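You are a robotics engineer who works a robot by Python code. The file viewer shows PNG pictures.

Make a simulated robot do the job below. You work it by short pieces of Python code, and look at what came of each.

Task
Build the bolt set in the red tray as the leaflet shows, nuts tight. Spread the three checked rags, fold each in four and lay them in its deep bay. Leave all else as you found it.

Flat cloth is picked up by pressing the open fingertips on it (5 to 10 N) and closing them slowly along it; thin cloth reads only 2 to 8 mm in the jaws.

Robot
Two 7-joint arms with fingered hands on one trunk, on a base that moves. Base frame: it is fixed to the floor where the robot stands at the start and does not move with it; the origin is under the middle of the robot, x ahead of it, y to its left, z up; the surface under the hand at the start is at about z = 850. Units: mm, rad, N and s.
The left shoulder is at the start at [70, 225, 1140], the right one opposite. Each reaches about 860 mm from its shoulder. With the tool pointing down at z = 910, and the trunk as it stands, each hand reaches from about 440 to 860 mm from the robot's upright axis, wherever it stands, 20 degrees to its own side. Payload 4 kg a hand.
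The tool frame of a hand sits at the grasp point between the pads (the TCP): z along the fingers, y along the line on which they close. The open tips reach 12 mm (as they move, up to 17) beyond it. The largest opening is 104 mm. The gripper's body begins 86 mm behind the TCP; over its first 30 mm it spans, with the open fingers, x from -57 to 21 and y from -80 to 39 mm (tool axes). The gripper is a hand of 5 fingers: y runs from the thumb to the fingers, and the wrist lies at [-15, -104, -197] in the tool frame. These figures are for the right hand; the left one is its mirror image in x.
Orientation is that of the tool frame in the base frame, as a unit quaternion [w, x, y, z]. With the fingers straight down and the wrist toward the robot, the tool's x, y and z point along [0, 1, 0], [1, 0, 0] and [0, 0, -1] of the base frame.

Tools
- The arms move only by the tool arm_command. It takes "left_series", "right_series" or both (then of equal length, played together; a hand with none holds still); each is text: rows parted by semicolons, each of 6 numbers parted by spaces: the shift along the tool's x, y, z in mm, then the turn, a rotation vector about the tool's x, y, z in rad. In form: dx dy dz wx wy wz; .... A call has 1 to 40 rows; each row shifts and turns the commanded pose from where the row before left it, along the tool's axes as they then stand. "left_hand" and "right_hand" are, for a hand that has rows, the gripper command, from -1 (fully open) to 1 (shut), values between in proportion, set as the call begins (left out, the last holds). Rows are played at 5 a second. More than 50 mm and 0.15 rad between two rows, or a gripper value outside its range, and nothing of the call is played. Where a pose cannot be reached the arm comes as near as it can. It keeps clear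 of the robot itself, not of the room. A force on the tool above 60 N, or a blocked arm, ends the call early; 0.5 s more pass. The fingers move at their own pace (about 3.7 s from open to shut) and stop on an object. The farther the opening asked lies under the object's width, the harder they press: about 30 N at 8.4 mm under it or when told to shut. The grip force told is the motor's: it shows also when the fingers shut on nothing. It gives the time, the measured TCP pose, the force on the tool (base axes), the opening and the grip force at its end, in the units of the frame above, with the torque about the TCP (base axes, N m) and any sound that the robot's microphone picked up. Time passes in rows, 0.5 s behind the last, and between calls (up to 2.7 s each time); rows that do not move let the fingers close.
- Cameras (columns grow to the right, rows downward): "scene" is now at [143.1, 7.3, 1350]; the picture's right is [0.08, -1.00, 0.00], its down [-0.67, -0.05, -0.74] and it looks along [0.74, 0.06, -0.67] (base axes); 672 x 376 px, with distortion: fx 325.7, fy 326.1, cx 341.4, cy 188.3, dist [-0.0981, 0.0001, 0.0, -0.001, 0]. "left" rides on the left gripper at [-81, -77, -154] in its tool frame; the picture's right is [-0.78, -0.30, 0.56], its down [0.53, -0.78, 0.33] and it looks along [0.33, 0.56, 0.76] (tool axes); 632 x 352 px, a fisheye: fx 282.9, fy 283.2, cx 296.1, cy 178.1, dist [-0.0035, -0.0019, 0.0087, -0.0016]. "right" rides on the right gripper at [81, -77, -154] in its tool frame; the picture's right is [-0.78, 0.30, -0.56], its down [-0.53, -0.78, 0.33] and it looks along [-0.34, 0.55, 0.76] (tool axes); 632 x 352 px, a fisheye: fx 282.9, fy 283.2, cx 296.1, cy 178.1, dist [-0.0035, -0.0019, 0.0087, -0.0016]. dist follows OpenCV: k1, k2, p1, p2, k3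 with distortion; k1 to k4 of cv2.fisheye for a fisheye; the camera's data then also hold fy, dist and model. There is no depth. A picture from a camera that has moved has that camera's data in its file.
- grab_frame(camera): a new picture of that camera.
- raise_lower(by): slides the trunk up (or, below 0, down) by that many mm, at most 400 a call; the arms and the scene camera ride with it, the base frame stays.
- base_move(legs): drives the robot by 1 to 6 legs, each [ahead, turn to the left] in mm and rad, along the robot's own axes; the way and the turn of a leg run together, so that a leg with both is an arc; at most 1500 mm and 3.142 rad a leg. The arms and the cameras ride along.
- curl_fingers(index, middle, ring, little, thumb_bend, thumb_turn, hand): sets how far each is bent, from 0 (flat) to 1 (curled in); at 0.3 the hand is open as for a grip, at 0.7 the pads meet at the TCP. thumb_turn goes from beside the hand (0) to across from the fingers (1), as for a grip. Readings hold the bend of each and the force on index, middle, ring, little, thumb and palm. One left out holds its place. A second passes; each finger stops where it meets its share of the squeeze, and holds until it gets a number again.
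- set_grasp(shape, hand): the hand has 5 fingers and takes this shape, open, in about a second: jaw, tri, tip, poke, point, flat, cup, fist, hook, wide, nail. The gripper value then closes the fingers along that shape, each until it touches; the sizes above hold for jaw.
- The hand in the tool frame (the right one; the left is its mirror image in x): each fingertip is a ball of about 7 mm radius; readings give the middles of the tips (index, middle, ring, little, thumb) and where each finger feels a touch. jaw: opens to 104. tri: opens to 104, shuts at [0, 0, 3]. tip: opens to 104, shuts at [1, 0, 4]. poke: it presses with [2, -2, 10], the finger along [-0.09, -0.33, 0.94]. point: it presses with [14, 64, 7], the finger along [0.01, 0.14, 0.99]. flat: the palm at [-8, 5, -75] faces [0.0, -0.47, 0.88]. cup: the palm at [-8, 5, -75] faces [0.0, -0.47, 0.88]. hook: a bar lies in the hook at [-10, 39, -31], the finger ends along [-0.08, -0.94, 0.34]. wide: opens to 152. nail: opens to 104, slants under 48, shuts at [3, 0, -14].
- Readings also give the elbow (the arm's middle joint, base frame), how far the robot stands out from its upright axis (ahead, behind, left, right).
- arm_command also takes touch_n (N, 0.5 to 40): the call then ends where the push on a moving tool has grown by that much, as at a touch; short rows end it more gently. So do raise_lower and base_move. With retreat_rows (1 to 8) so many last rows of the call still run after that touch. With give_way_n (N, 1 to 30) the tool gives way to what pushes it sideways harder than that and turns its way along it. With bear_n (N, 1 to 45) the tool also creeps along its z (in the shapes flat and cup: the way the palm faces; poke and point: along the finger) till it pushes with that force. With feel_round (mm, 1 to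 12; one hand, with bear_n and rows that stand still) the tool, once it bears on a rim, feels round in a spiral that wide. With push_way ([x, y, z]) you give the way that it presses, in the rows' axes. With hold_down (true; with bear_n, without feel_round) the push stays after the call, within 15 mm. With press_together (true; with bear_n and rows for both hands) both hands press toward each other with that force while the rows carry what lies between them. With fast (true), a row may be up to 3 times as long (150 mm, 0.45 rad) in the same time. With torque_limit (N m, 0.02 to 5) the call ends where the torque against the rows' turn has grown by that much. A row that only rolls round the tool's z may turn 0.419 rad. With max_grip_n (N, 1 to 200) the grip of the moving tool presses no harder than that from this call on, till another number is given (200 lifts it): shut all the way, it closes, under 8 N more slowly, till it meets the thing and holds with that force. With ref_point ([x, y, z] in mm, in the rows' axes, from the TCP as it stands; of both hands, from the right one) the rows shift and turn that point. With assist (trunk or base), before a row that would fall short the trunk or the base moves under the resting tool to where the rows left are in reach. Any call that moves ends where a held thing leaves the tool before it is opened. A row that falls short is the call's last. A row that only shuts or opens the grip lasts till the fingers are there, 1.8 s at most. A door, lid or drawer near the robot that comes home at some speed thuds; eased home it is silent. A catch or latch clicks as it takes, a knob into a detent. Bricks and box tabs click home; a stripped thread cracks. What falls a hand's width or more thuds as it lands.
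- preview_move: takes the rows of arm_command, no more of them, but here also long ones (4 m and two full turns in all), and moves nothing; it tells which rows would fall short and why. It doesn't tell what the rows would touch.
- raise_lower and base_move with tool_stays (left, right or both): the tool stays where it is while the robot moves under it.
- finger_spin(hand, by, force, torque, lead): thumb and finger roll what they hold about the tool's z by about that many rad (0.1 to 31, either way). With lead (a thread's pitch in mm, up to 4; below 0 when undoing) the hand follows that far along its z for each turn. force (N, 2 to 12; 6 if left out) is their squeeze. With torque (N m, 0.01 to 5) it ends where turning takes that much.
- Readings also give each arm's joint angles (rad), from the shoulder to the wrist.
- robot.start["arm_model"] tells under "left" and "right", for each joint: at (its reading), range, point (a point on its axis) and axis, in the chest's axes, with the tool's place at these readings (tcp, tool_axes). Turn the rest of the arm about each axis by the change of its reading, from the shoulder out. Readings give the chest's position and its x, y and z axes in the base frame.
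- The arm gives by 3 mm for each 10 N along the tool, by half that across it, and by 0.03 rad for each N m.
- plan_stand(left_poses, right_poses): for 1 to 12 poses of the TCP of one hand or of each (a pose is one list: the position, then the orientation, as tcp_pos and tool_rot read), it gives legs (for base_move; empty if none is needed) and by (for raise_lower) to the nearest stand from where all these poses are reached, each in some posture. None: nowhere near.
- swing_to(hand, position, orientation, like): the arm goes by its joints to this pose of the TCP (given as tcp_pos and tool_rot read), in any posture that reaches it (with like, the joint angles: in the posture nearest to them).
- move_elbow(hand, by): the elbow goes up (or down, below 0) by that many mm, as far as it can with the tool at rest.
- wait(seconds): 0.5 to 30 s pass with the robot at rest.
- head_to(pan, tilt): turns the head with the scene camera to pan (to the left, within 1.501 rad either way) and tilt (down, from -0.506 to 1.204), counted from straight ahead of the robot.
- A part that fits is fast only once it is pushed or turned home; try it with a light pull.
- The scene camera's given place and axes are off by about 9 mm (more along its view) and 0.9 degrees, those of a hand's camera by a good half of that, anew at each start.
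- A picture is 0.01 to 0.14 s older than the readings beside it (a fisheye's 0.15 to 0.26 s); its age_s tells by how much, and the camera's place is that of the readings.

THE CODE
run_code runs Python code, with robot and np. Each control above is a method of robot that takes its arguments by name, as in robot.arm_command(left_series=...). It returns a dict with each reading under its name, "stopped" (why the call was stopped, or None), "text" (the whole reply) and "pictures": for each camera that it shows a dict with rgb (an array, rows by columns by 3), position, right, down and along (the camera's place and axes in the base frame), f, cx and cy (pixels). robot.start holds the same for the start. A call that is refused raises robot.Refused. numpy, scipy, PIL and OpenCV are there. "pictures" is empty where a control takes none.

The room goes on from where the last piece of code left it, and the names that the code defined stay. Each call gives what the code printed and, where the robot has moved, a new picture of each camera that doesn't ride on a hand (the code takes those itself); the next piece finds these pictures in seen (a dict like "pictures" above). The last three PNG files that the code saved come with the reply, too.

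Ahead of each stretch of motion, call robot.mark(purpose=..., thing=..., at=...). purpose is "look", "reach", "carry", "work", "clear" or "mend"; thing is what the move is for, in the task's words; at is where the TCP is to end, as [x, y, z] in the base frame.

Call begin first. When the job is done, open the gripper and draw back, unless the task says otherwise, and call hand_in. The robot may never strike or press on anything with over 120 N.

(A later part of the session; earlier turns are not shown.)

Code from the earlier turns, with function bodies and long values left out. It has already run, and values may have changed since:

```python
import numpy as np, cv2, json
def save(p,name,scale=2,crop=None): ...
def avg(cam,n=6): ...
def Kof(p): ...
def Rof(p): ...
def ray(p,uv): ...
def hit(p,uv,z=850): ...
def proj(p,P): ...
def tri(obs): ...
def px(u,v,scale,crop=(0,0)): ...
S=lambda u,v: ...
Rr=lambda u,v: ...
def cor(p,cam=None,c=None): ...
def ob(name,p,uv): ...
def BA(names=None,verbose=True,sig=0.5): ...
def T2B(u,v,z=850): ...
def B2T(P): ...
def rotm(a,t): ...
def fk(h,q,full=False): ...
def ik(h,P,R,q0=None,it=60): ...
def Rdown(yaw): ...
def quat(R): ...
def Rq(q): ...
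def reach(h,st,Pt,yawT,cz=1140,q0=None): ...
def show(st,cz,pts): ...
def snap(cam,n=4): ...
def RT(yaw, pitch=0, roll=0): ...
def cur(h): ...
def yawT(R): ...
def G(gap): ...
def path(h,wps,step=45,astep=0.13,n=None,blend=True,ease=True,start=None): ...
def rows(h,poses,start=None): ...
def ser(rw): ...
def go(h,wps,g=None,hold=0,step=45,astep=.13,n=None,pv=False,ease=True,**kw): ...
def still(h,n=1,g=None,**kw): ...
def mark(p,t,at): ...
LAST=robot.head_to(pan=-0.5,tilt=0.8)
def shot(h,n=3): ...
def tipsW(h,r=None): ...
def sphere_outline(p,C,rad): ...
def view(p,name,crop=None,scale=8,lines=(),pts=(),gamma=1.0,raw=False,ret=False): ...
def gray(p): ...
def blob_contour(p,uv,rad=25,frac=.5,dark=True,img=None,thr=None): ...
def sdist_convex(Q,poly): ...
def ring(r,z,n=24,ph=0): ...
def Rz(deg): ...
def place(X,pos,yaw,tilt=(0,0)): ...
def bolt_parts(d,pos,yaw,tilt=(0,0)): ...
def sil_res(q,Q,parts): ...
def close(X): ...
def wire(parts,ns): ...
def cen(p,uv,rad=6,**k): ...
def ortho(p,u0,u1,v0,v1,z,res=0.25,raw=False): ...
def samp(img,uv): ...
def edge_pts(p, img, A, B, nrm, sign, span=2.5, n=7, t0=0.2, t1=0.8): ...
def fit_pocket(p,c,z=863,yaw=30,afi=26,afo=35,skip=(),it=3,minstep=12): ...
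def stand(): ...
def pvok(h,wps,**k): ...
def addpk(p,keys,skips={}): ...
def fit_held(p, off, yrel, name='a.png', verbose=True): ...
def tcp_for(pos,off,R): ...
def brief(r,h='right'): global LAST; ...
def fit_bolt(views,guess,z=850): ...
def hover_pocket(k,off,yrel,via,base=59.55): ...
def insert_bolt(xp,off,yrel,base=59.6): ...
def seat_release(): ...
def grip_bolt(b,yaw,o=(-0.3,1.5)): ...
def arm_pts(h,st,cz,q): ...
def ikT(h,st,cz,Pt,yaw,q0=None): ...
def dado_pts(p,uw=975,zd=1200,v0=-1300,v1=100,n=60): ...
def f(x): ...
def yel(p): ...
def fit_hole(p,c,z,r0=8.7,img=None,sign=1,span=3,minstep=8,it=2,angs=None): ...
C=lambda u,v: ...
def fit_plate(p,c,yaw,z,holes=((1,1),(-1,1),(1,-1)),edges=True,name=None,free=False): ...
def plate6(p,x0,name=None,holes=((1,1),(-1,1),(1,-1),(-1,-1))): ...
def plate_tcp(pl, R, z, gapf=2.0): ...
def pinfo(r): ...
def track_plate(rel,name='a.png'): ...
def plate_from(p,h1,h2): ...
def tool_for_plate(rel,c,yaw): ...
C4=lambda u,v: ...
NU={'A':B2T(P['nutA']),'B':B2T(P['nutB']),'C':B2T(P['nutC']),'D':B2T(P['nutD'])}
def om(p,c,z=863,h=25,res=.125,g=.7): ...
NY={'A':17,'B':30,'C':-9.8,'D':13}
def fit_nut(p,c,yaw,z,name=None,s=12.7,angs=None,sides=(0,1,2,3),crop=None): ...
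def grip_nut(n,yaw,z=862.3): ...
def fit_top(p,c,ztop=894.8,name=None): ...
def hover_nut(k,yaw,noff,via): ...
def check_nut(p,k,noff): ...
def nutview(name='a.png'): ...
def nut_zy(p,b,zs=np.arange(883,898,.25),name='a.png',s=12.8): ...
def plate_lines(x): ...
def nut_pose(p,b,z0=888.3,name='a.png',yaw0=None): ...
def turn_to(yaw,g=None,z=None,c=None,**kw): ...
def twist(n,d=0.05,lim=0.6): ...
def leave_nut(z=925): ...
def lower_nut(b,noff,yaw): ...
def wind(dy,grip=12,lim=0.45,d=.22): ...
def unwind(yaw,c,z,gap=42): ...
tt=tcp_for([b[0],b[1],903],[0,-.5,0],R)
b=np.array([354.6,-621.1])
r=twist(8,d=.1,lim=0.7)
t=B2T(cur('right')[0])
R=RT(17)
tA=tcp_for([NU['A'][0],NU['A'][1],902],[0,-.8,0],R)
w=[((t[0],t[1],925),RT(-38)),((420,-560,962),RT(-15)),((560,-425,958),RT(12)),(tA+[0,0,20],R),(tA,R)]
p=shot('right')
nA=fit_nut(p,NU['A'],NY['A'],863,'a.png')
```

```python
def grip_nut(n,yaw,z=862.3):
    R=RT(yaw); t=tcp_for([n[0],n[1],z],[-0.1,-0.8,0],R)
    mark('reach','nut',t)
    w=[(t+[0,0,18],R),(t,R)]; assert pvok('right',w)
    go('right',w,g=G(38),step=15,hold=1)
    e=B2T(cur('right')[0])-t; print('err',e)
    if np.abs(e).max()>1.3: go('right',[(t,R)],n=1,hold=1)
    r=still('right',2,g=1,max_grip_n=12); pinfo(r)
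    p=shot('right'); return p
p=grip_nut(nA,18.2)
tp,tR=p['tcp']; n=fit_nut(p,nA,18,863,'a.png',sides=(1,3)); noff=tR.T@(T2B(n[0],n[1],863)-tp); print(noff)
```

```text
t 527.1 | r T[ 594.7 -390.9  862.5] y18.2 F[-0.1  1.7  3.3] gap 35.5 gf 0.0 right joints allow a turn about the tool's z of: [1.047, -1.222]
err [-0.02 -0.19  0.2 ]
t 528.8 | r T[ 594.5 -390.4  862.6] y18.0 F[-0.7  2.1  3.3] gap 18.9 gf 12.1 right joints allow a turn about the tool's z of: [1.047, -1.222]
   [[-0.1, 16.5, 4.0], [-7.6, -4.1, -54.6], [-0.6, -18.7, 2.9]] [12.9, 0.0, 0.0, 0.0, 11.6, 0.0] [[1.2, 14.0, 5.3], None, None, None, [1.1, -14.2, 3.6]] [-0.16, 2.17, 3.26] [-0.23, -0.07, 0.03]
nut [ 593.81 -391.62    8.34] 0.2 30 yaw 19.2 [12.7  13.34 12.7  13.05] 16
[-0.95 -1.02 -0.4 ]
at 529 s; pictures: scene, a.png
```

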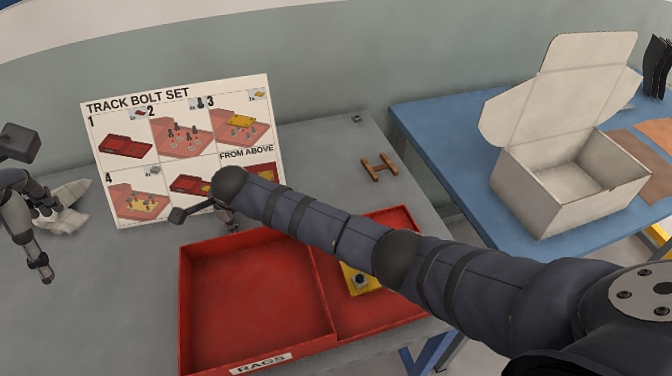

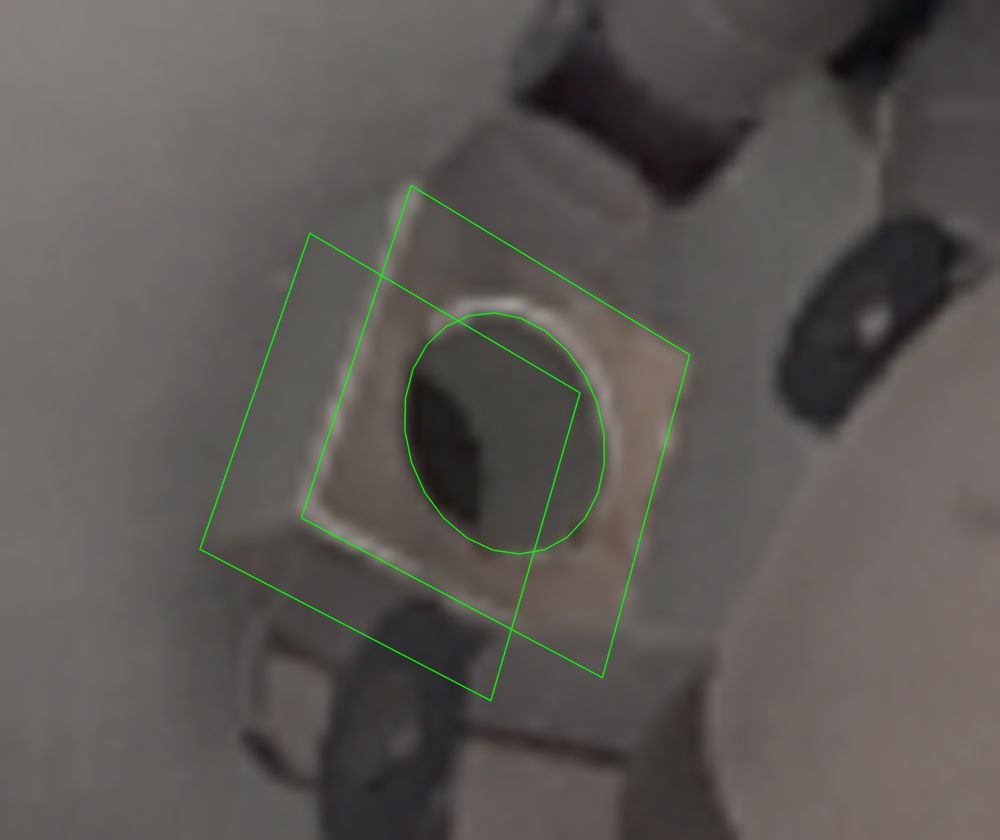

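```python
t=B2T(cur('right')[0])
via=[((t[0],t[1],900),RT(18)),((t[0]-12,t[1]-10,945),RT(25)),((500,-515,958),RT(75)),((432,-605,950),RT(125))]
p=hover_nut('pk1',135,noff,via)
noff2,b=check_nut(p,'pk1',noff); print(b, LAST['right_joint angles'])
```

```text
t 533.1 | r T[ 421.5 -622.5  937.5] y135.2 F[-0.1  1.8  1.7] gap 18.9 gf 11.5 right joints allow a turn about the tool's z of: [2.793, -1.92]
   [[-0.1, 16.5, 4.0], [-8.2, -3.0, -58.9], [-0.6, -18.7, 2.9]] [11.5, 0.0, 0.0, 0.0, 11.3, 0.0] [[0.1, 12.4, 3.7], None, None, None, [-0.3, -12.8, 3.0]] [-0.08, 1.58, 1.23] [-0.04, -0.11, 0.17]
nut [ 421.3 -623.3    8.4] 0.08 30 yaw 136.6 [12.7  13.07 12.7  13.03] 17
noff [ 0.67 -0.41 -0.4 ]
top [ 421.83 -621.98] med 0.14 13
[ 421.83 -621.98] [0.719, 0.74, -0.677, 1.574, 1.628, -1.787, -1.527]
at 533 s; pictures: scene, a.png
```

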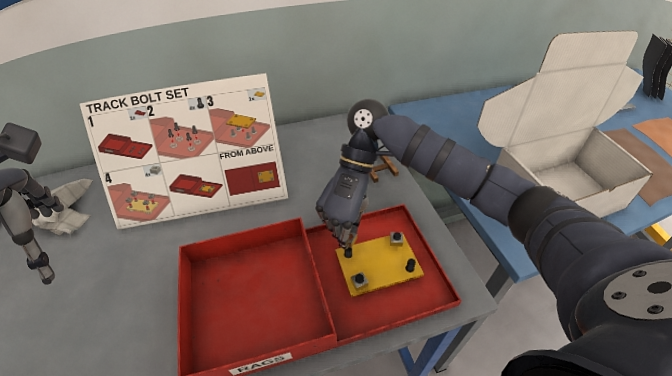

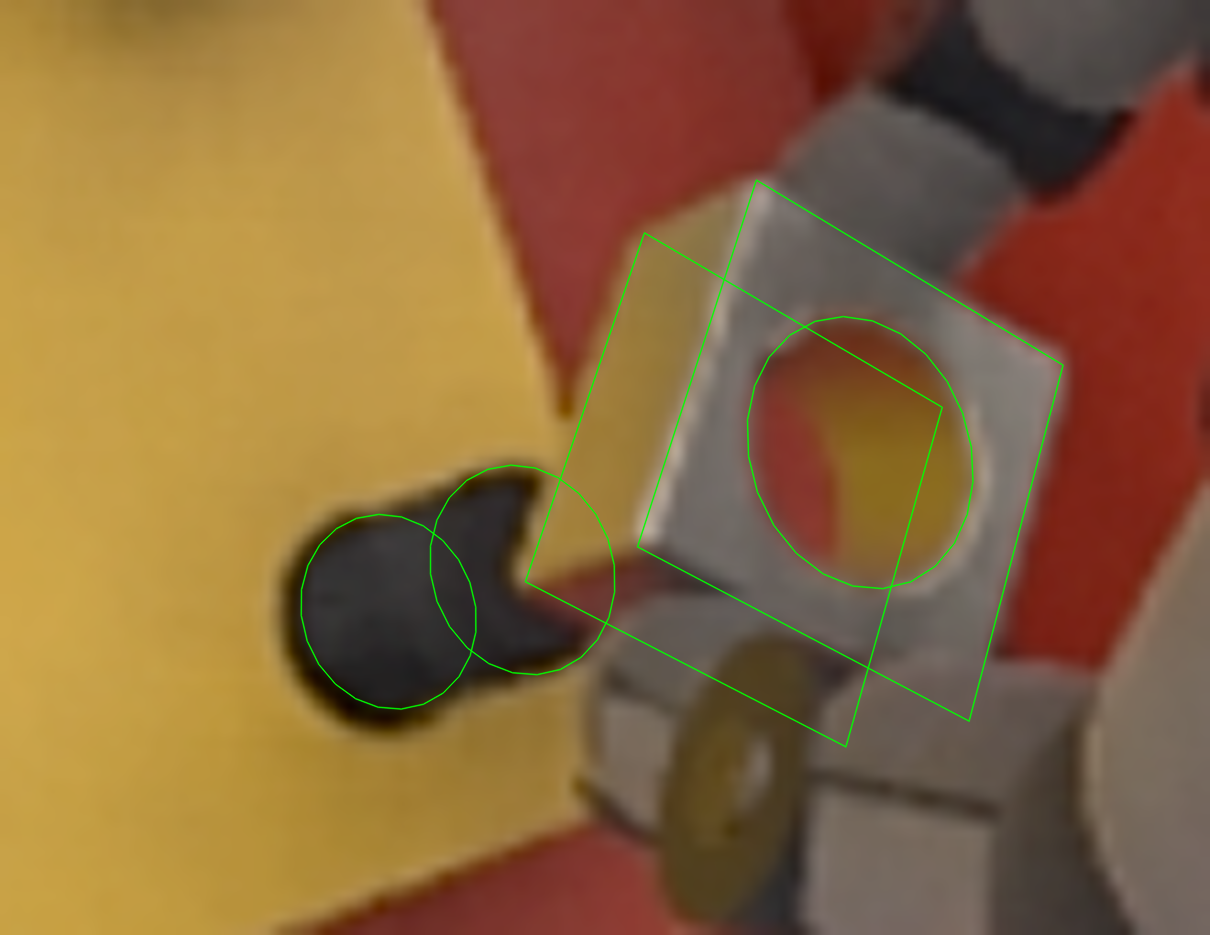

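```python
b=np.array([421.95,-622.0]); noff=noff2
c=lower_nut(b,noff,135)
```

```text
t 534.4 | r T[ 421.7 -621.4  911.4] y135.1 F[0.4 1.5 0.3] gap 18.9 gf 11.8 right joints allow a turn about the tool's z of: [3.491, -1.92]
t 536.7 | r T[ 422.2 -621.8  895.5] y135.2 F[0.2 1.7 1.4] gap 19.0 gf 12.3 right joints allow a turn about the tool's z of: [3.491, -1.92] stopped in row 8 (right hand): the force on the tool changed by as much as was asked; the commanded pose now lies on the row's line, as far along as the tool got
   [[0.8, 17.1, 3.5], [-8.2, -3.0, -58.9], [1.0, -18.5, 2.8]] [11.9, 0.0, 0.0, 0.1, 11.9, 0.0] [[1.7, 11.9, 4.6], None, None, None, [1.5, -13.9, 2.7]] None [-0.2, -0.3, -0.05]
 nut top [ 422.   -622.53  895.9 ]
at 537 s; pictures: scene, a.png
```

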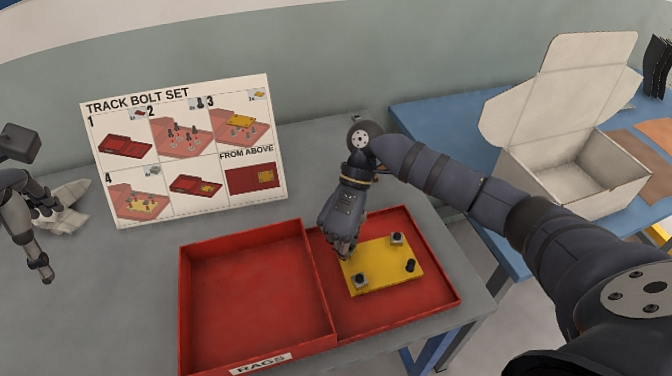

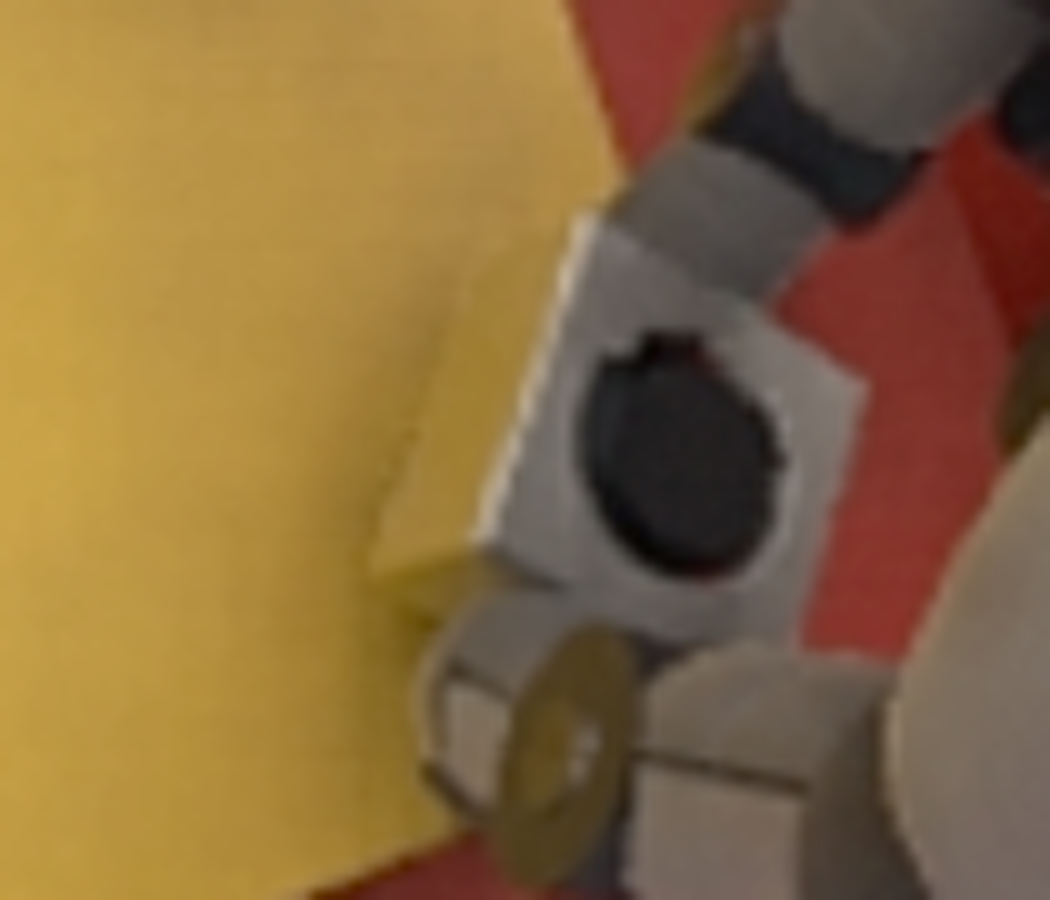

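```python
def half(feed=1.0,grip=12,lim=0.45,n=14,deg=180,pre=1):
    a=np.radians(deg)/n
    r=brief(robot.arm_command(right_series='; '.join(['0 0 0 0 0 0']*pre+['0 0 %.3f 0 0 %.5f'%(feed/n,a)]*n),right_hand=1,max_grip_n=grip,torque_limit=lim)); pinfo(r); return r
def backturn(deg=180,feed=0,n=10,d=(0,0)):
    a=-np.radians(deg)/n
    return brief(robot.arm_command(right_series='; '.join(['0 0 0 0 0 0']+['0 0 %.3f 0 0 %.5f'%(feed/n,a)]*n),right_hand=G(42)))
mark('work','nut',(b[0],b[1],888))
r=half(1.8,pre=0)
for i in range(2):
    if r['stopped']: break
    backturn(); r=half(1.0)
p=nutview()
for z in (892,893,894): nut_pose(p,b,z0=z,name=None)
```

```text
t 542.0 | r T[ 422.9 -620.9  894.1] y-45.4 F[2.6 3.8 0.1] gap 20.1 gf 11.8 right joints allow a turn about the tool's z of: [0.349, -5.061]
   [[0.3, 18.3, 3.5], [-8.2, -3.0, -58.9], [1.7, -18.1, 4.0]] [12.8, 0.1, 0.1, 0.0, 11.0, 0.0] [[-0.3, 13.0, 3.9], None, None, None, [0.8, -12.8, 2.8]] None [-0.32, 0.0, -0.11]
t 545.8 | r T[ 421.7 -622.1  894. ] y134.9 F[0.5 1.6 1.1] gap 41.1 gf 0.1 right joints allow a turn about the tool's z of: [3.491, -1.92]
t 550.2 | r T[ 422.4 -623.1  892.3] y-45.4 F[0.4 0.5 1.9] gap 22.6 gf 12.2 right joints allow a turn about the tool's z of: [0.349, -5.061]
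   [[1.1, 16.4, 3.8], [-9.3, -2.6, -58.9], [1.9, -18.9, 3.0]] [11.9, 0.1, 0.0, 0.0, 10.4, 0.0] [[0.6, 12.4, 5.1], None, None, None, [2.7, -14.5, 3.6]] None [-0.25, -0.17, 0.01]
t 553.7 | r T[ 422.3 -620.9  892.4] y135.0 F[-0.3  1.1  1. ] gap 43.0 gf 0.1 right joints allow a turn about the tool's z of: [3.491, -1.92]
t 558.8 | r T[ 423.4 -623.2  890.9] y-45.3 F[3.7 1.9 0.2] gap 18.0 gf 12.2 right joints allow a turn about the tool's z of: [0.349, -5.061]
   [[-0.2, 16.0, 5.6], [-9.6, -3.9, -58.5], [0.1, -19.3, 3.2]] [13.5, 0.0, 0.0, 0.1, 10.2, 0.0] [[-0.3, 12.6, 5.0], None, None, None, [-0.1, -14.2, 2.8]] None [-0.31, -0.13, -0.19]
nut at [ 422.5  -623.35  892.  ] yaw 45.5 score 11.6
nut at [ 422.5  -622.55  893.  ] yaw 45.0 score 11.4
nut at [ 423.3  -620.95  894.  ] yaw 44.0 score 11.3
at 559 s; pictures: scene, a.png
```

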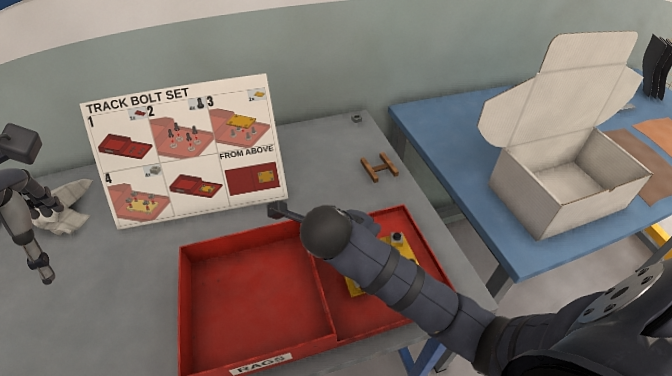

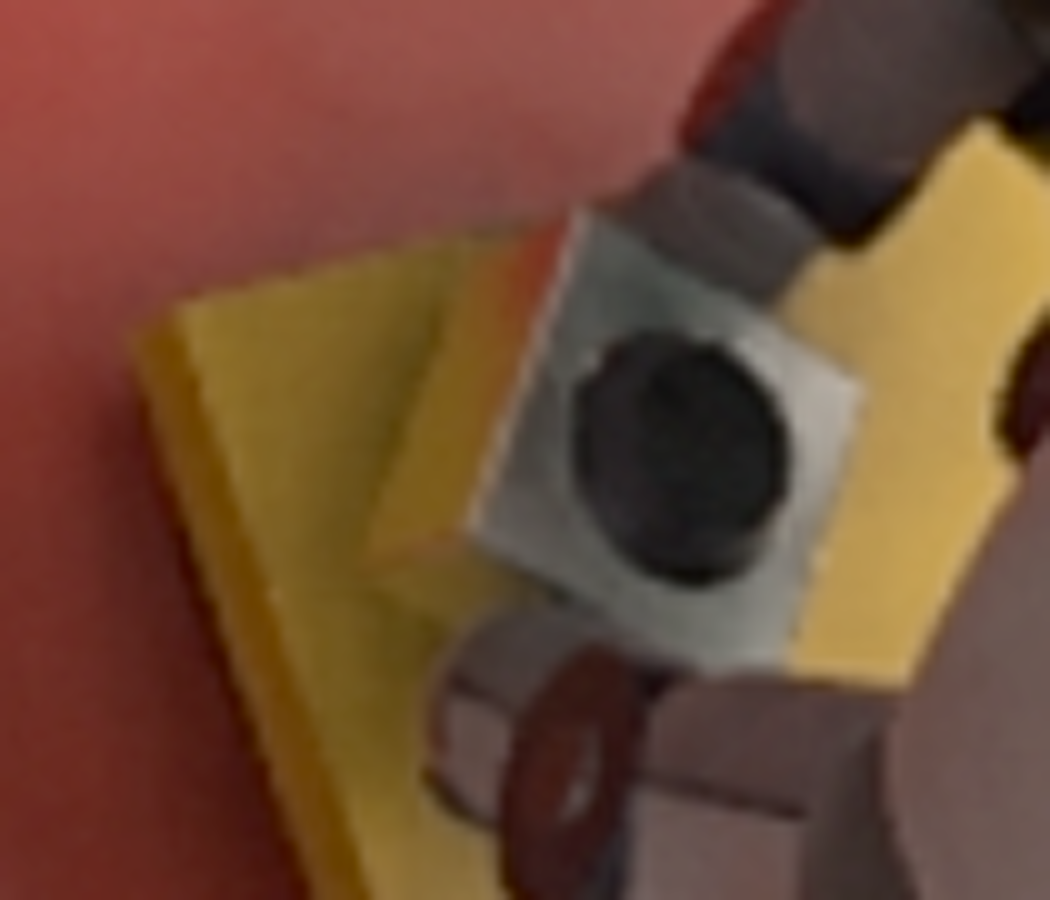

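```python
def run_down(nmax):
    for i in range(nmax):
        backturn(); z=cur('right')[0][2]
        r=half(float(np.clip(z-888.0,-0.5,1.0)))
        if r['stopped']: print(r['stopped']); break
    p=nutview(); return p
p=run_down(4)
for z in (888,889,890): nut_pose(p,b,z0=z,name=None)
```

```text
t 562.5 | r T[ 421.6 -621.7  891.1] y134.7 F[ 0.   0.8 -0.2] gap 42.8 gf 0.1 right joints allow a turn about the tool's z of: [3.491, -1.92]
t 568.0 | r T[ 423.4 -622.8  889.5] y-45.5 F[1.7 2.  0.7] gap 21.1 gf 12.2 right joints allow a turn about the tool's z of: [0.349, -5.061]
   [[-0.1, 16.4, 3.9], [-8.3, -2.2, -58.7], [0.0, -19.3, 2.2]] [13.3, 0.0, 0.1, 0.1, 9.9, 0.0] [[-0.2, 12.2, 3.6], None, None, None, [-0.1, -14.0, 2.0]] None [-0.29, -0.24, -0.23]
t 571.7 | r T[ 422.3 -622.   890.2] y134.9 F[0.4 1.1 0.4] gap 41.7 gf 0.1 right joints allow a turn about the tool's z of: [3.491, -1.92]
t 576.3 | r T[ 423.4 -622.1  888.4] y-45.3 F[ 2.1 -0.4  1. ] gap 21.9 gf 11.9 right joints allow a turn about the tool's z of: [0.0, -5.061]
   [[0.1, 17.2, 4.1], [-8.0, -3.9, -57.9], [0.3, -19.1, 3.7]] [11.7, 0.1, 0.0, 0.0, 9.5, 0.1] [[-0.7, 12.8, 4.0], None, None, None, [-0.1, -13.3, 2.4]] None [-0.06, -0.12, -0.2]
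t 579.8 | r T[ 421.9 -620.7  888.4] y134.7 F[-1.3  2.8  0.3] gap 42.8 gf 0.1 right joints allow a turn about the tool's z of: [3.491, -1.92]
t 586.3 | r T[ 423.2 -622.   887.1] y-45.4 F[2.9 0.9 0.7] gap 21.2 gf 11.9 right joints allow a turn about the tool's z of: [0.0, -5.061]
   [[-0.2, 17.3, 3.3], [-9.0, -3.0, -57.8], [1.6, -19.1, 2.9]] [17.6, 0.1, 0.0, 0.1, 9.4, 0.0] [[0.8, 14.4, 5.7], None, None, None, [0.8, -13.3, 2.2]] None [-0.28, -0.18, -0.01]
t 589.9 | r T[ 421.3 -621.5  888.3] y134.6 F[ 0.4  1.  -0.4] gap 42.3 gf 0.0 right joints allow a turn about the tool's z of: [3.491, -1.92]
t 594.5 | r T[ 423.4 -622.4  887.4] y-45.4 F[2.2 0.8 1.1] gap 20.1 gf 11.8 right joints allow a turn about the tool's z of: [0.0, -5.061]
   [[0.9, 16.4, 4.2], [-8.6, -2.2, -57.8], [1.0, -18.8, 2.8]] [17.3, 0.0, 0.1, 0.0, 9.3, 0.0] [[0.5, 14.0, 5.6], None, None, None, [1.3, -14.8, 3.4]] None [-0.29, -0.27, -0.11]
nut at [ 422.75 -623.35  888.  ] yaw 47.5 score 11.2
nut at [ 423.55 -621.45  889.  ] yaw 47.5 score 11.1
nut at [ 423.55 -620.9   890.  ] yaw 47.5 score 11.1
at 594 s; pictures: scene, a.png
```

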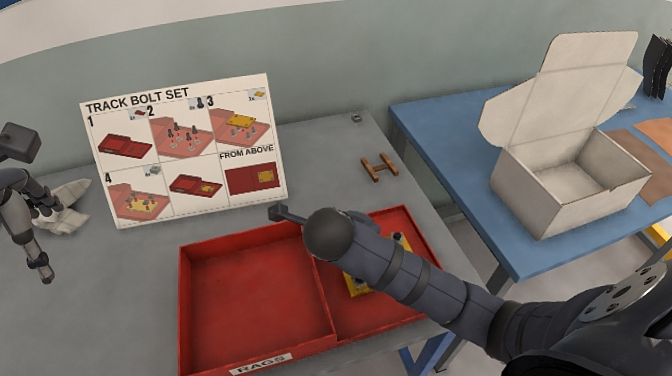

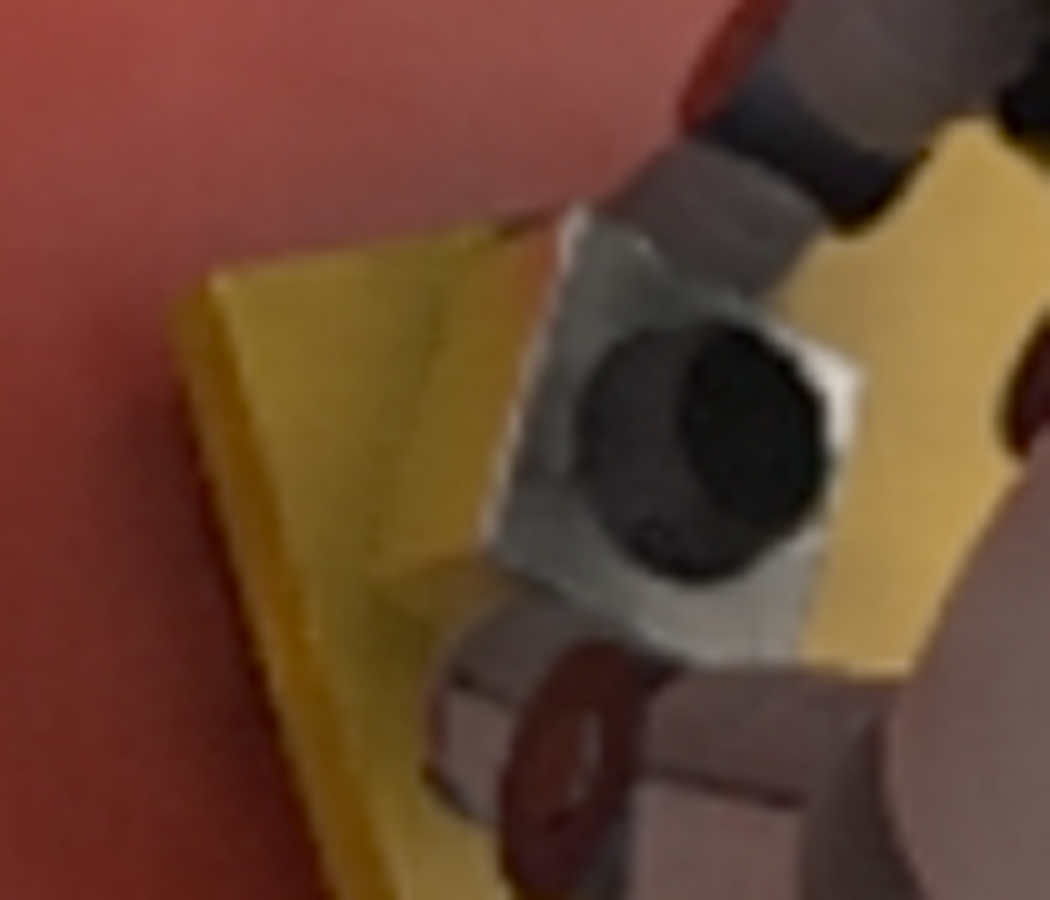

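```python
backturn()
r=half(0,grip=28,lim=0.65,n=22); print(r['stopped'])
p=nutview(); nut_pose(p,b,z0=887.5,name=None)
```

```text
t 598.0 | r T[ 421.9 -620.2  887.8] y134.5 F[0.1 0.6 0.6] gap 43.2 gf 0.1 right joints allow a turn about the tool's z of: [3.491, -1.92]
t 604.2 | r T[ 422.7 -622.   886.8] y-45.7 F[2.2 2.6 0.9] gap 19.7 gf 28.0 right joints allow a turn about the tool's z of: [0.0, -5.061]
   [[0.9, 15.2, 4.2], [-8.3, -3.3, -57.4], [0.0, -18.3, 2.2]] [30.8, 0.0, 0.1, 0.0, 24.0, 0.0] [[2.0, 14.4, 5.3], None, None, None, [1.6, -12.8, 1.8]] None [-0.26, -0.33, -0.17]
None
nut at [ 422.75 -622.8   887.5 ] yaw 47.5 score 10.7
at 604 s; pictures: scene, a.png
```

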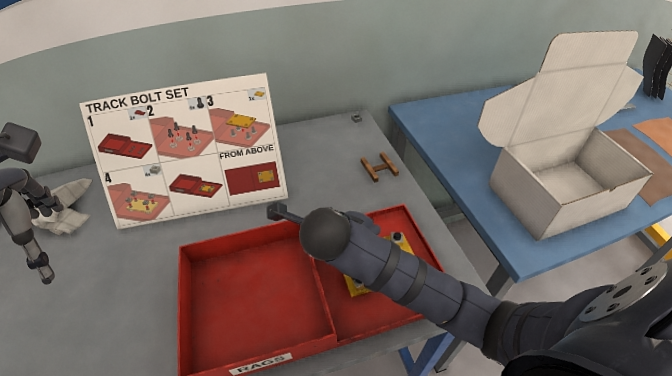

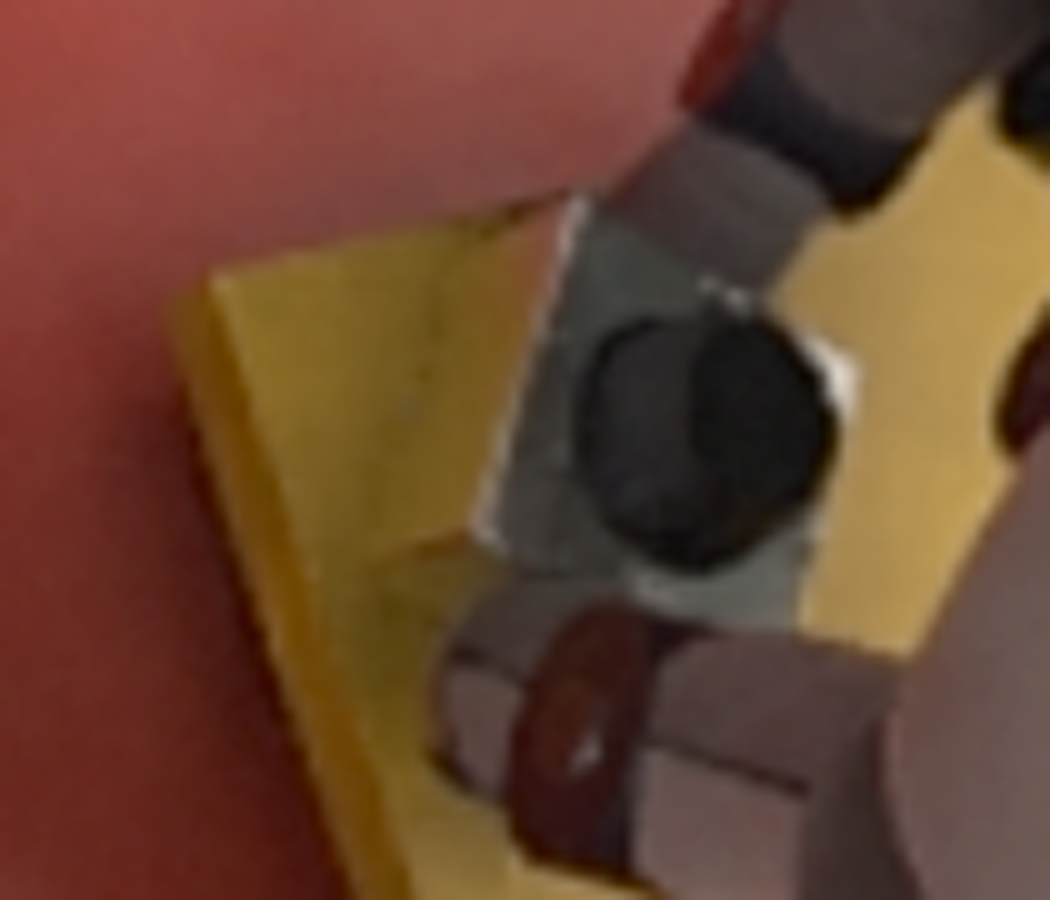

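```python
backturn()
r=half(0,grip=28,lim=0.65,n=24); print(r['stopped'])
p=nutview(); nut_pose(p,b,z0=887.2,name=None)
```

```text
t 607.7 | r T[ 421.7 -620.3  887.9] y134.7 F[-1.5  1.6  0.2] gap 42.7 gf 0.0 right joints allow a turn about the tool's z of: [3.491, -1.92]
t 611.9 | r T[ 421.1 -619.6  887.6] y78.3 F[-0.7  1.6  0.4] gap 15.1 gf 27.6 right joints allow a turn about the tool's z of: [2.094, -2.793] stopped in row 10 (right hand): the torque grew by the amount asked; the commanded pose is now the measured one
   [[1.3, 13.6, 4.5], [-8.3, -2.6, -57.8], [-6.5, -18.6, 1.9]] [31.9, 0.0, 0.0, 0.1, 31.1, 0.1] [[0.8, 10.9, 3.5], None, None, None, [-4.5, -15.2, 1.7]] None [-0.15, -0.06, 0.38]
stopped in row 10 (right hand): the torque grew by the amount asked; the commanded pose is now the measured one
nut at [ 423.3 -622.   887.2] yaw 9.0 score 10.6
at 612 s; pictures: scene, a.png
```

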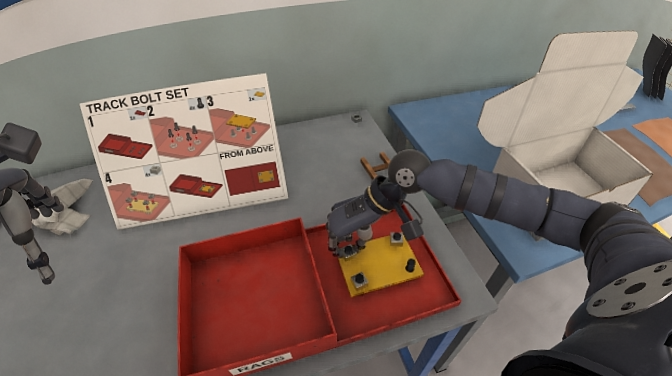

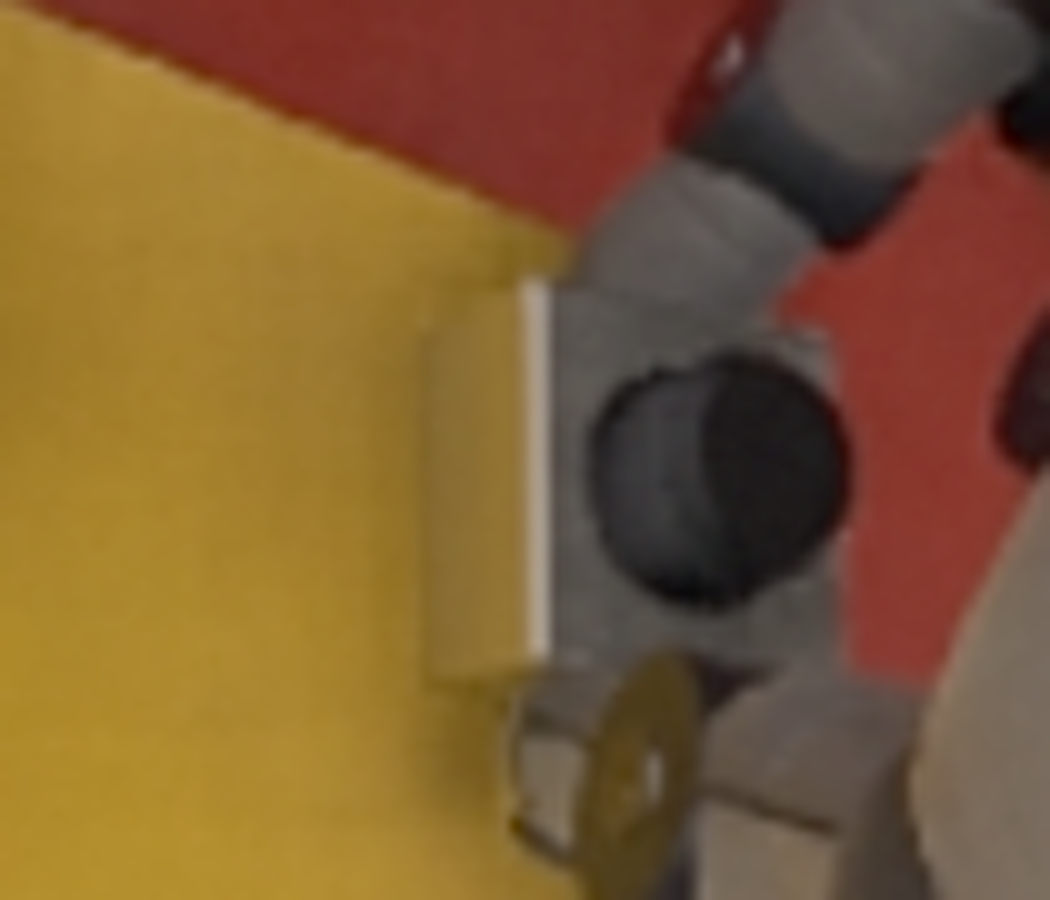

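```python
r=twist(3,d=.1,lim=0.25); print(r['stopped'])
p=nutview(); nut_pose(p,b,z0=887.2,name=None)
```

```text
t 613.0 | r T[ 421.  -619.1  887.5] y68.4 F[-0.5  4.1  0.3] gap 14.5 gf 28.1 right joints allow a turn about the tool's z of: [1.92, -2.967] stopped in row 3 (right hand): the torque grew by the amount asked; the commanded pose is now the measured one
   [[1.5, 14.6, 4.3], [-8.3, -2.6, -57.8], [-6.9, -18.3, 2.5]] [34.8, 0.0, 0.0, 0.0, 32.7, 0.0] [[0.3, 11.7, 4.6], None, None, None, [-5.0, -15.3, 2.1]] None [-0.32, 0.03, 0.47]
stopped in row 3 (right hand): the torque grew by the amount asked; the commanded pose is now the measured one
nut at [ 423.3  -621.75  887.2 ] yaw 3.5 score 11.1
at 613 s; pictures: scene, a.png
```

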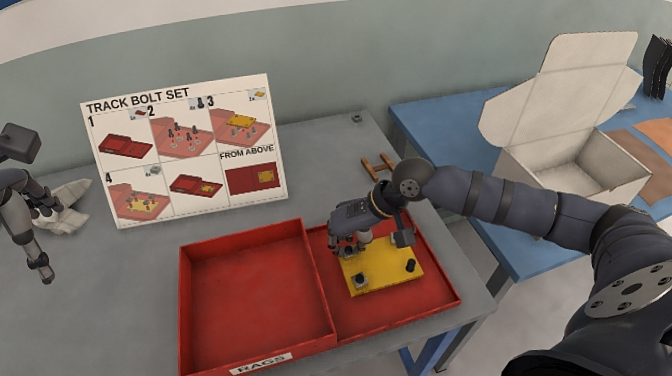

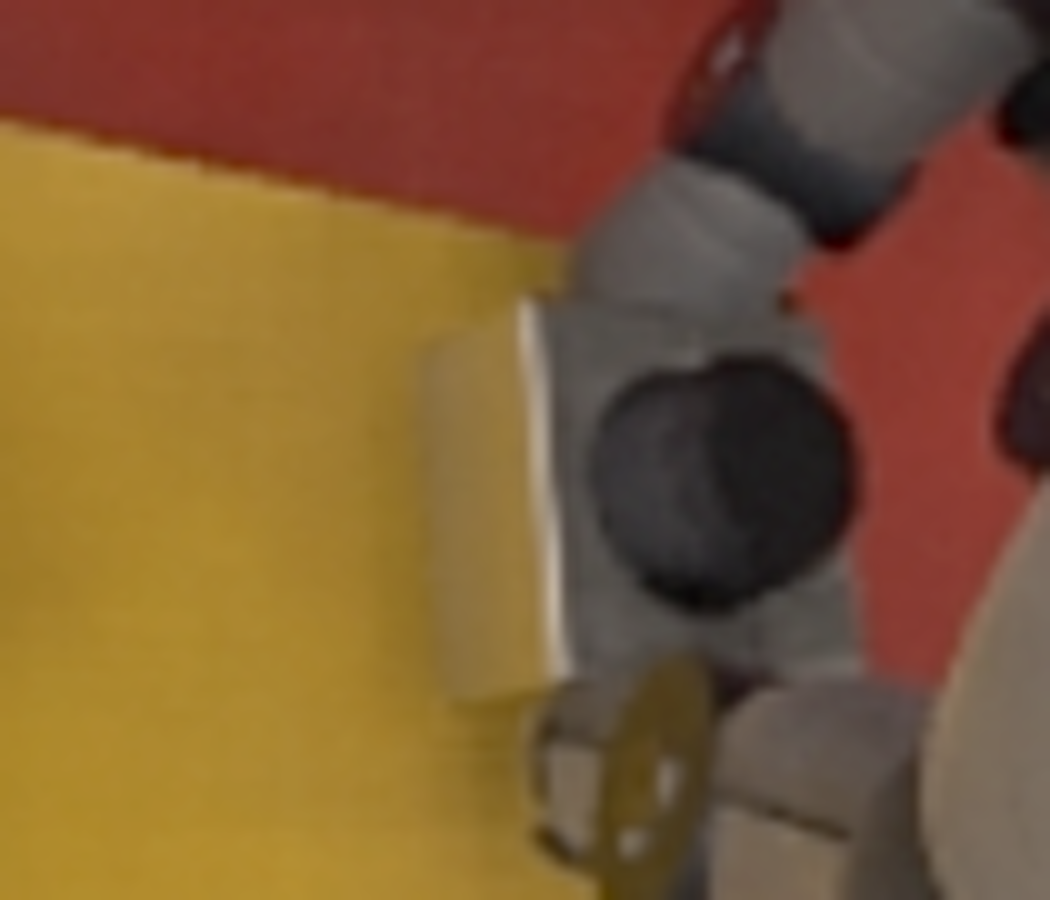

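```python
r=twist(2,d=.1,lim=0.25); print(r['stopped'])
p=nutview(); nut_pose(p,b,z0=887.2,name=None)
```

```text
t 613.8 | r T[ 420.3 -617.8  887.4] y57.4 F[-1.1  4.1  0.9] gap 13.8 gf 28.2 right joints allow a turn about the tool's z of: [1.745, -3.316]
   [[2.0, 12.5, 4.9], [-8.3, -2.6, -57.8], [-10.9, -18.3, 1.8]] [40.5, 0.0, 0.1, 0.0, 36.9, 0.1] [[-0.3, 10.5, 4.0], None, None, None, [-8.2, -14.5, 0.9]] None [-0.04, -0.13, 0.63]
None
nut at [ 423.3  -621.75  887.2 ] yaw 1.5 score 11.8
at 614 s; pictures: scene, a.png
```

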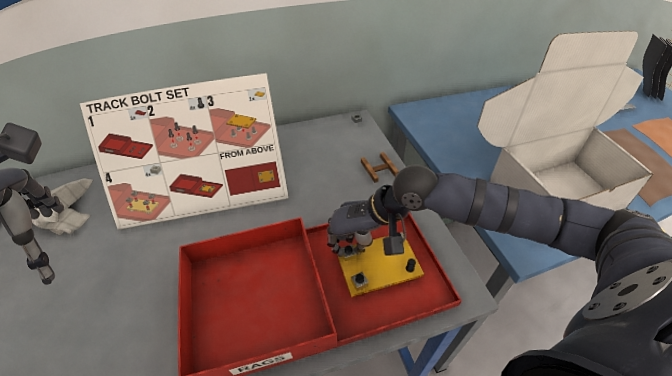

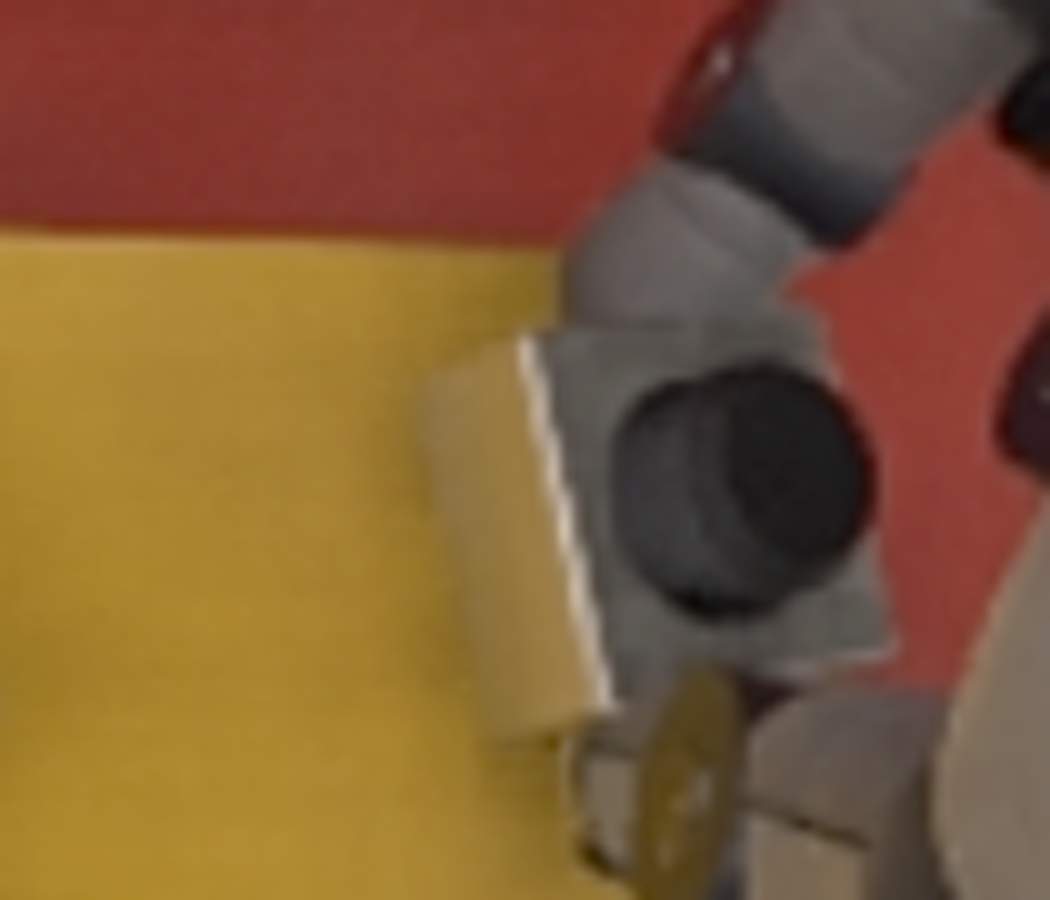

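```python
print(stand())
```

```text
(np.float64(-69.24352329052566), np.float64(-486.24789406465754), np.float64(0.19765300536269897))
at 614 s; pictures: none, as the robot has not moved
```

```python
st=stand(); yaws=np.radians([-45,-15,13,45,90,135])
for d in (150,180,200,220,240,-20,-40,-60,0):
    s_=(st[0]+d*np.cos(st[2]),st[1]+d*np.sin(st[2]),st[2])
    print(d,end=' '); show(np.round(s_,3),1263,{'D':(913,-818,862),'Dh':(913,-818,940),'pk4':(353,-730,888),'pk4h':(353,-730,950)})
```

```text
150 stand 77.836 -456.793 11 cz 1263 D ...... | Dh ...... | pk4 ...### | pk4h ....##
180 stand 107.252 -450.902 11 cz 1263 D .#.... | Dh ###... | pk4 ...### | pk4h ....##
200 stand 126.863 -446.974 11 cz 1263 D ###... | Dh ###... | pk4 ...### | pk4h ....##
220 stand 146.473 -443.047 11 cz 1263 D ###... | Dh ###... | pk4 ...### | pk4h .....#
240 stand 166.084 -439.119 11 cz 1263 D ###... | Dh ####.. | pk4 ...### | pk4h .....#
-20 stand -88.854 -490.175 11 cz 1263 D ...... | Dh ...... | pk4 ###### | pk4h ######
-40 stand -108.465 -494.103 11 cz 1263 D ...... | Dh ...... | pk4 ###### | pk4h ######
-60 stand -128.075 -498.03 11 cz 1263 D ...... | Dh ...... | pk4 ###### | pk4h ######
0 stand -69.244 -486.248 11 cz 1263 D ...... | Dh ...... | pk4 ###### | pk4h #.####
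at 614 s; pictures: none, as the robot has not moved
```

```python
mark('clear','nut',(421,-619,930))
still('right',1,g=G(44))
t=B2T(cur('right')[0]); hd=np.array([np.cos(st[2]),np.sin(st[2]),0])
tg=np.array([885,-820,935])-210*hd
w=[((t[0],t[1],925),RT(55)),((480,-700,955),RT(38)),(tg,RT(13))]
assert pvok('right',w)
mark('reach','nut',(885,-820,935))
go('right',w,g=G(42),step=42)
r=brief(robot.base_move(legs=[[210,0]])); print(stand())
p=shot('right'); save(p,'b.png',2); nD=fit_nut(p,NU['D'],NY['D'],863,'a.png')
```

```text
t 615.3 | r T[ 421.  -619.5  887.8] y56.2 F[-1.6  1.6  0.9] gap 44.7 gf 0.1 right joints allow a turn about the tool's z of: [1.745, -3.316]
t 617.9 | r T[ 679.7 -860.9  933.2] y13.3 F[ 0.1  2.2 -0.5] gap 42.3 gf 0.0 right joints allow a turn about the tool's z of: [1.745, -0.524]
t 620.0 | r T[ 888.2 -819.4  932.3] y13.3 F[-0.8  1.7  0.4] gap 42.3 gf 0.1
(np.float64(140.28164586555803), np.float64(-445.70096458640313), np.float64(0.19793282937184747))
nut [ 912.77 -817.83    8.4 ] 0.09 30 yaw 11.9 [12.64 12.53 13.01 12.87] 35
at 620 s; pictures: scene, b.png, a.png
```

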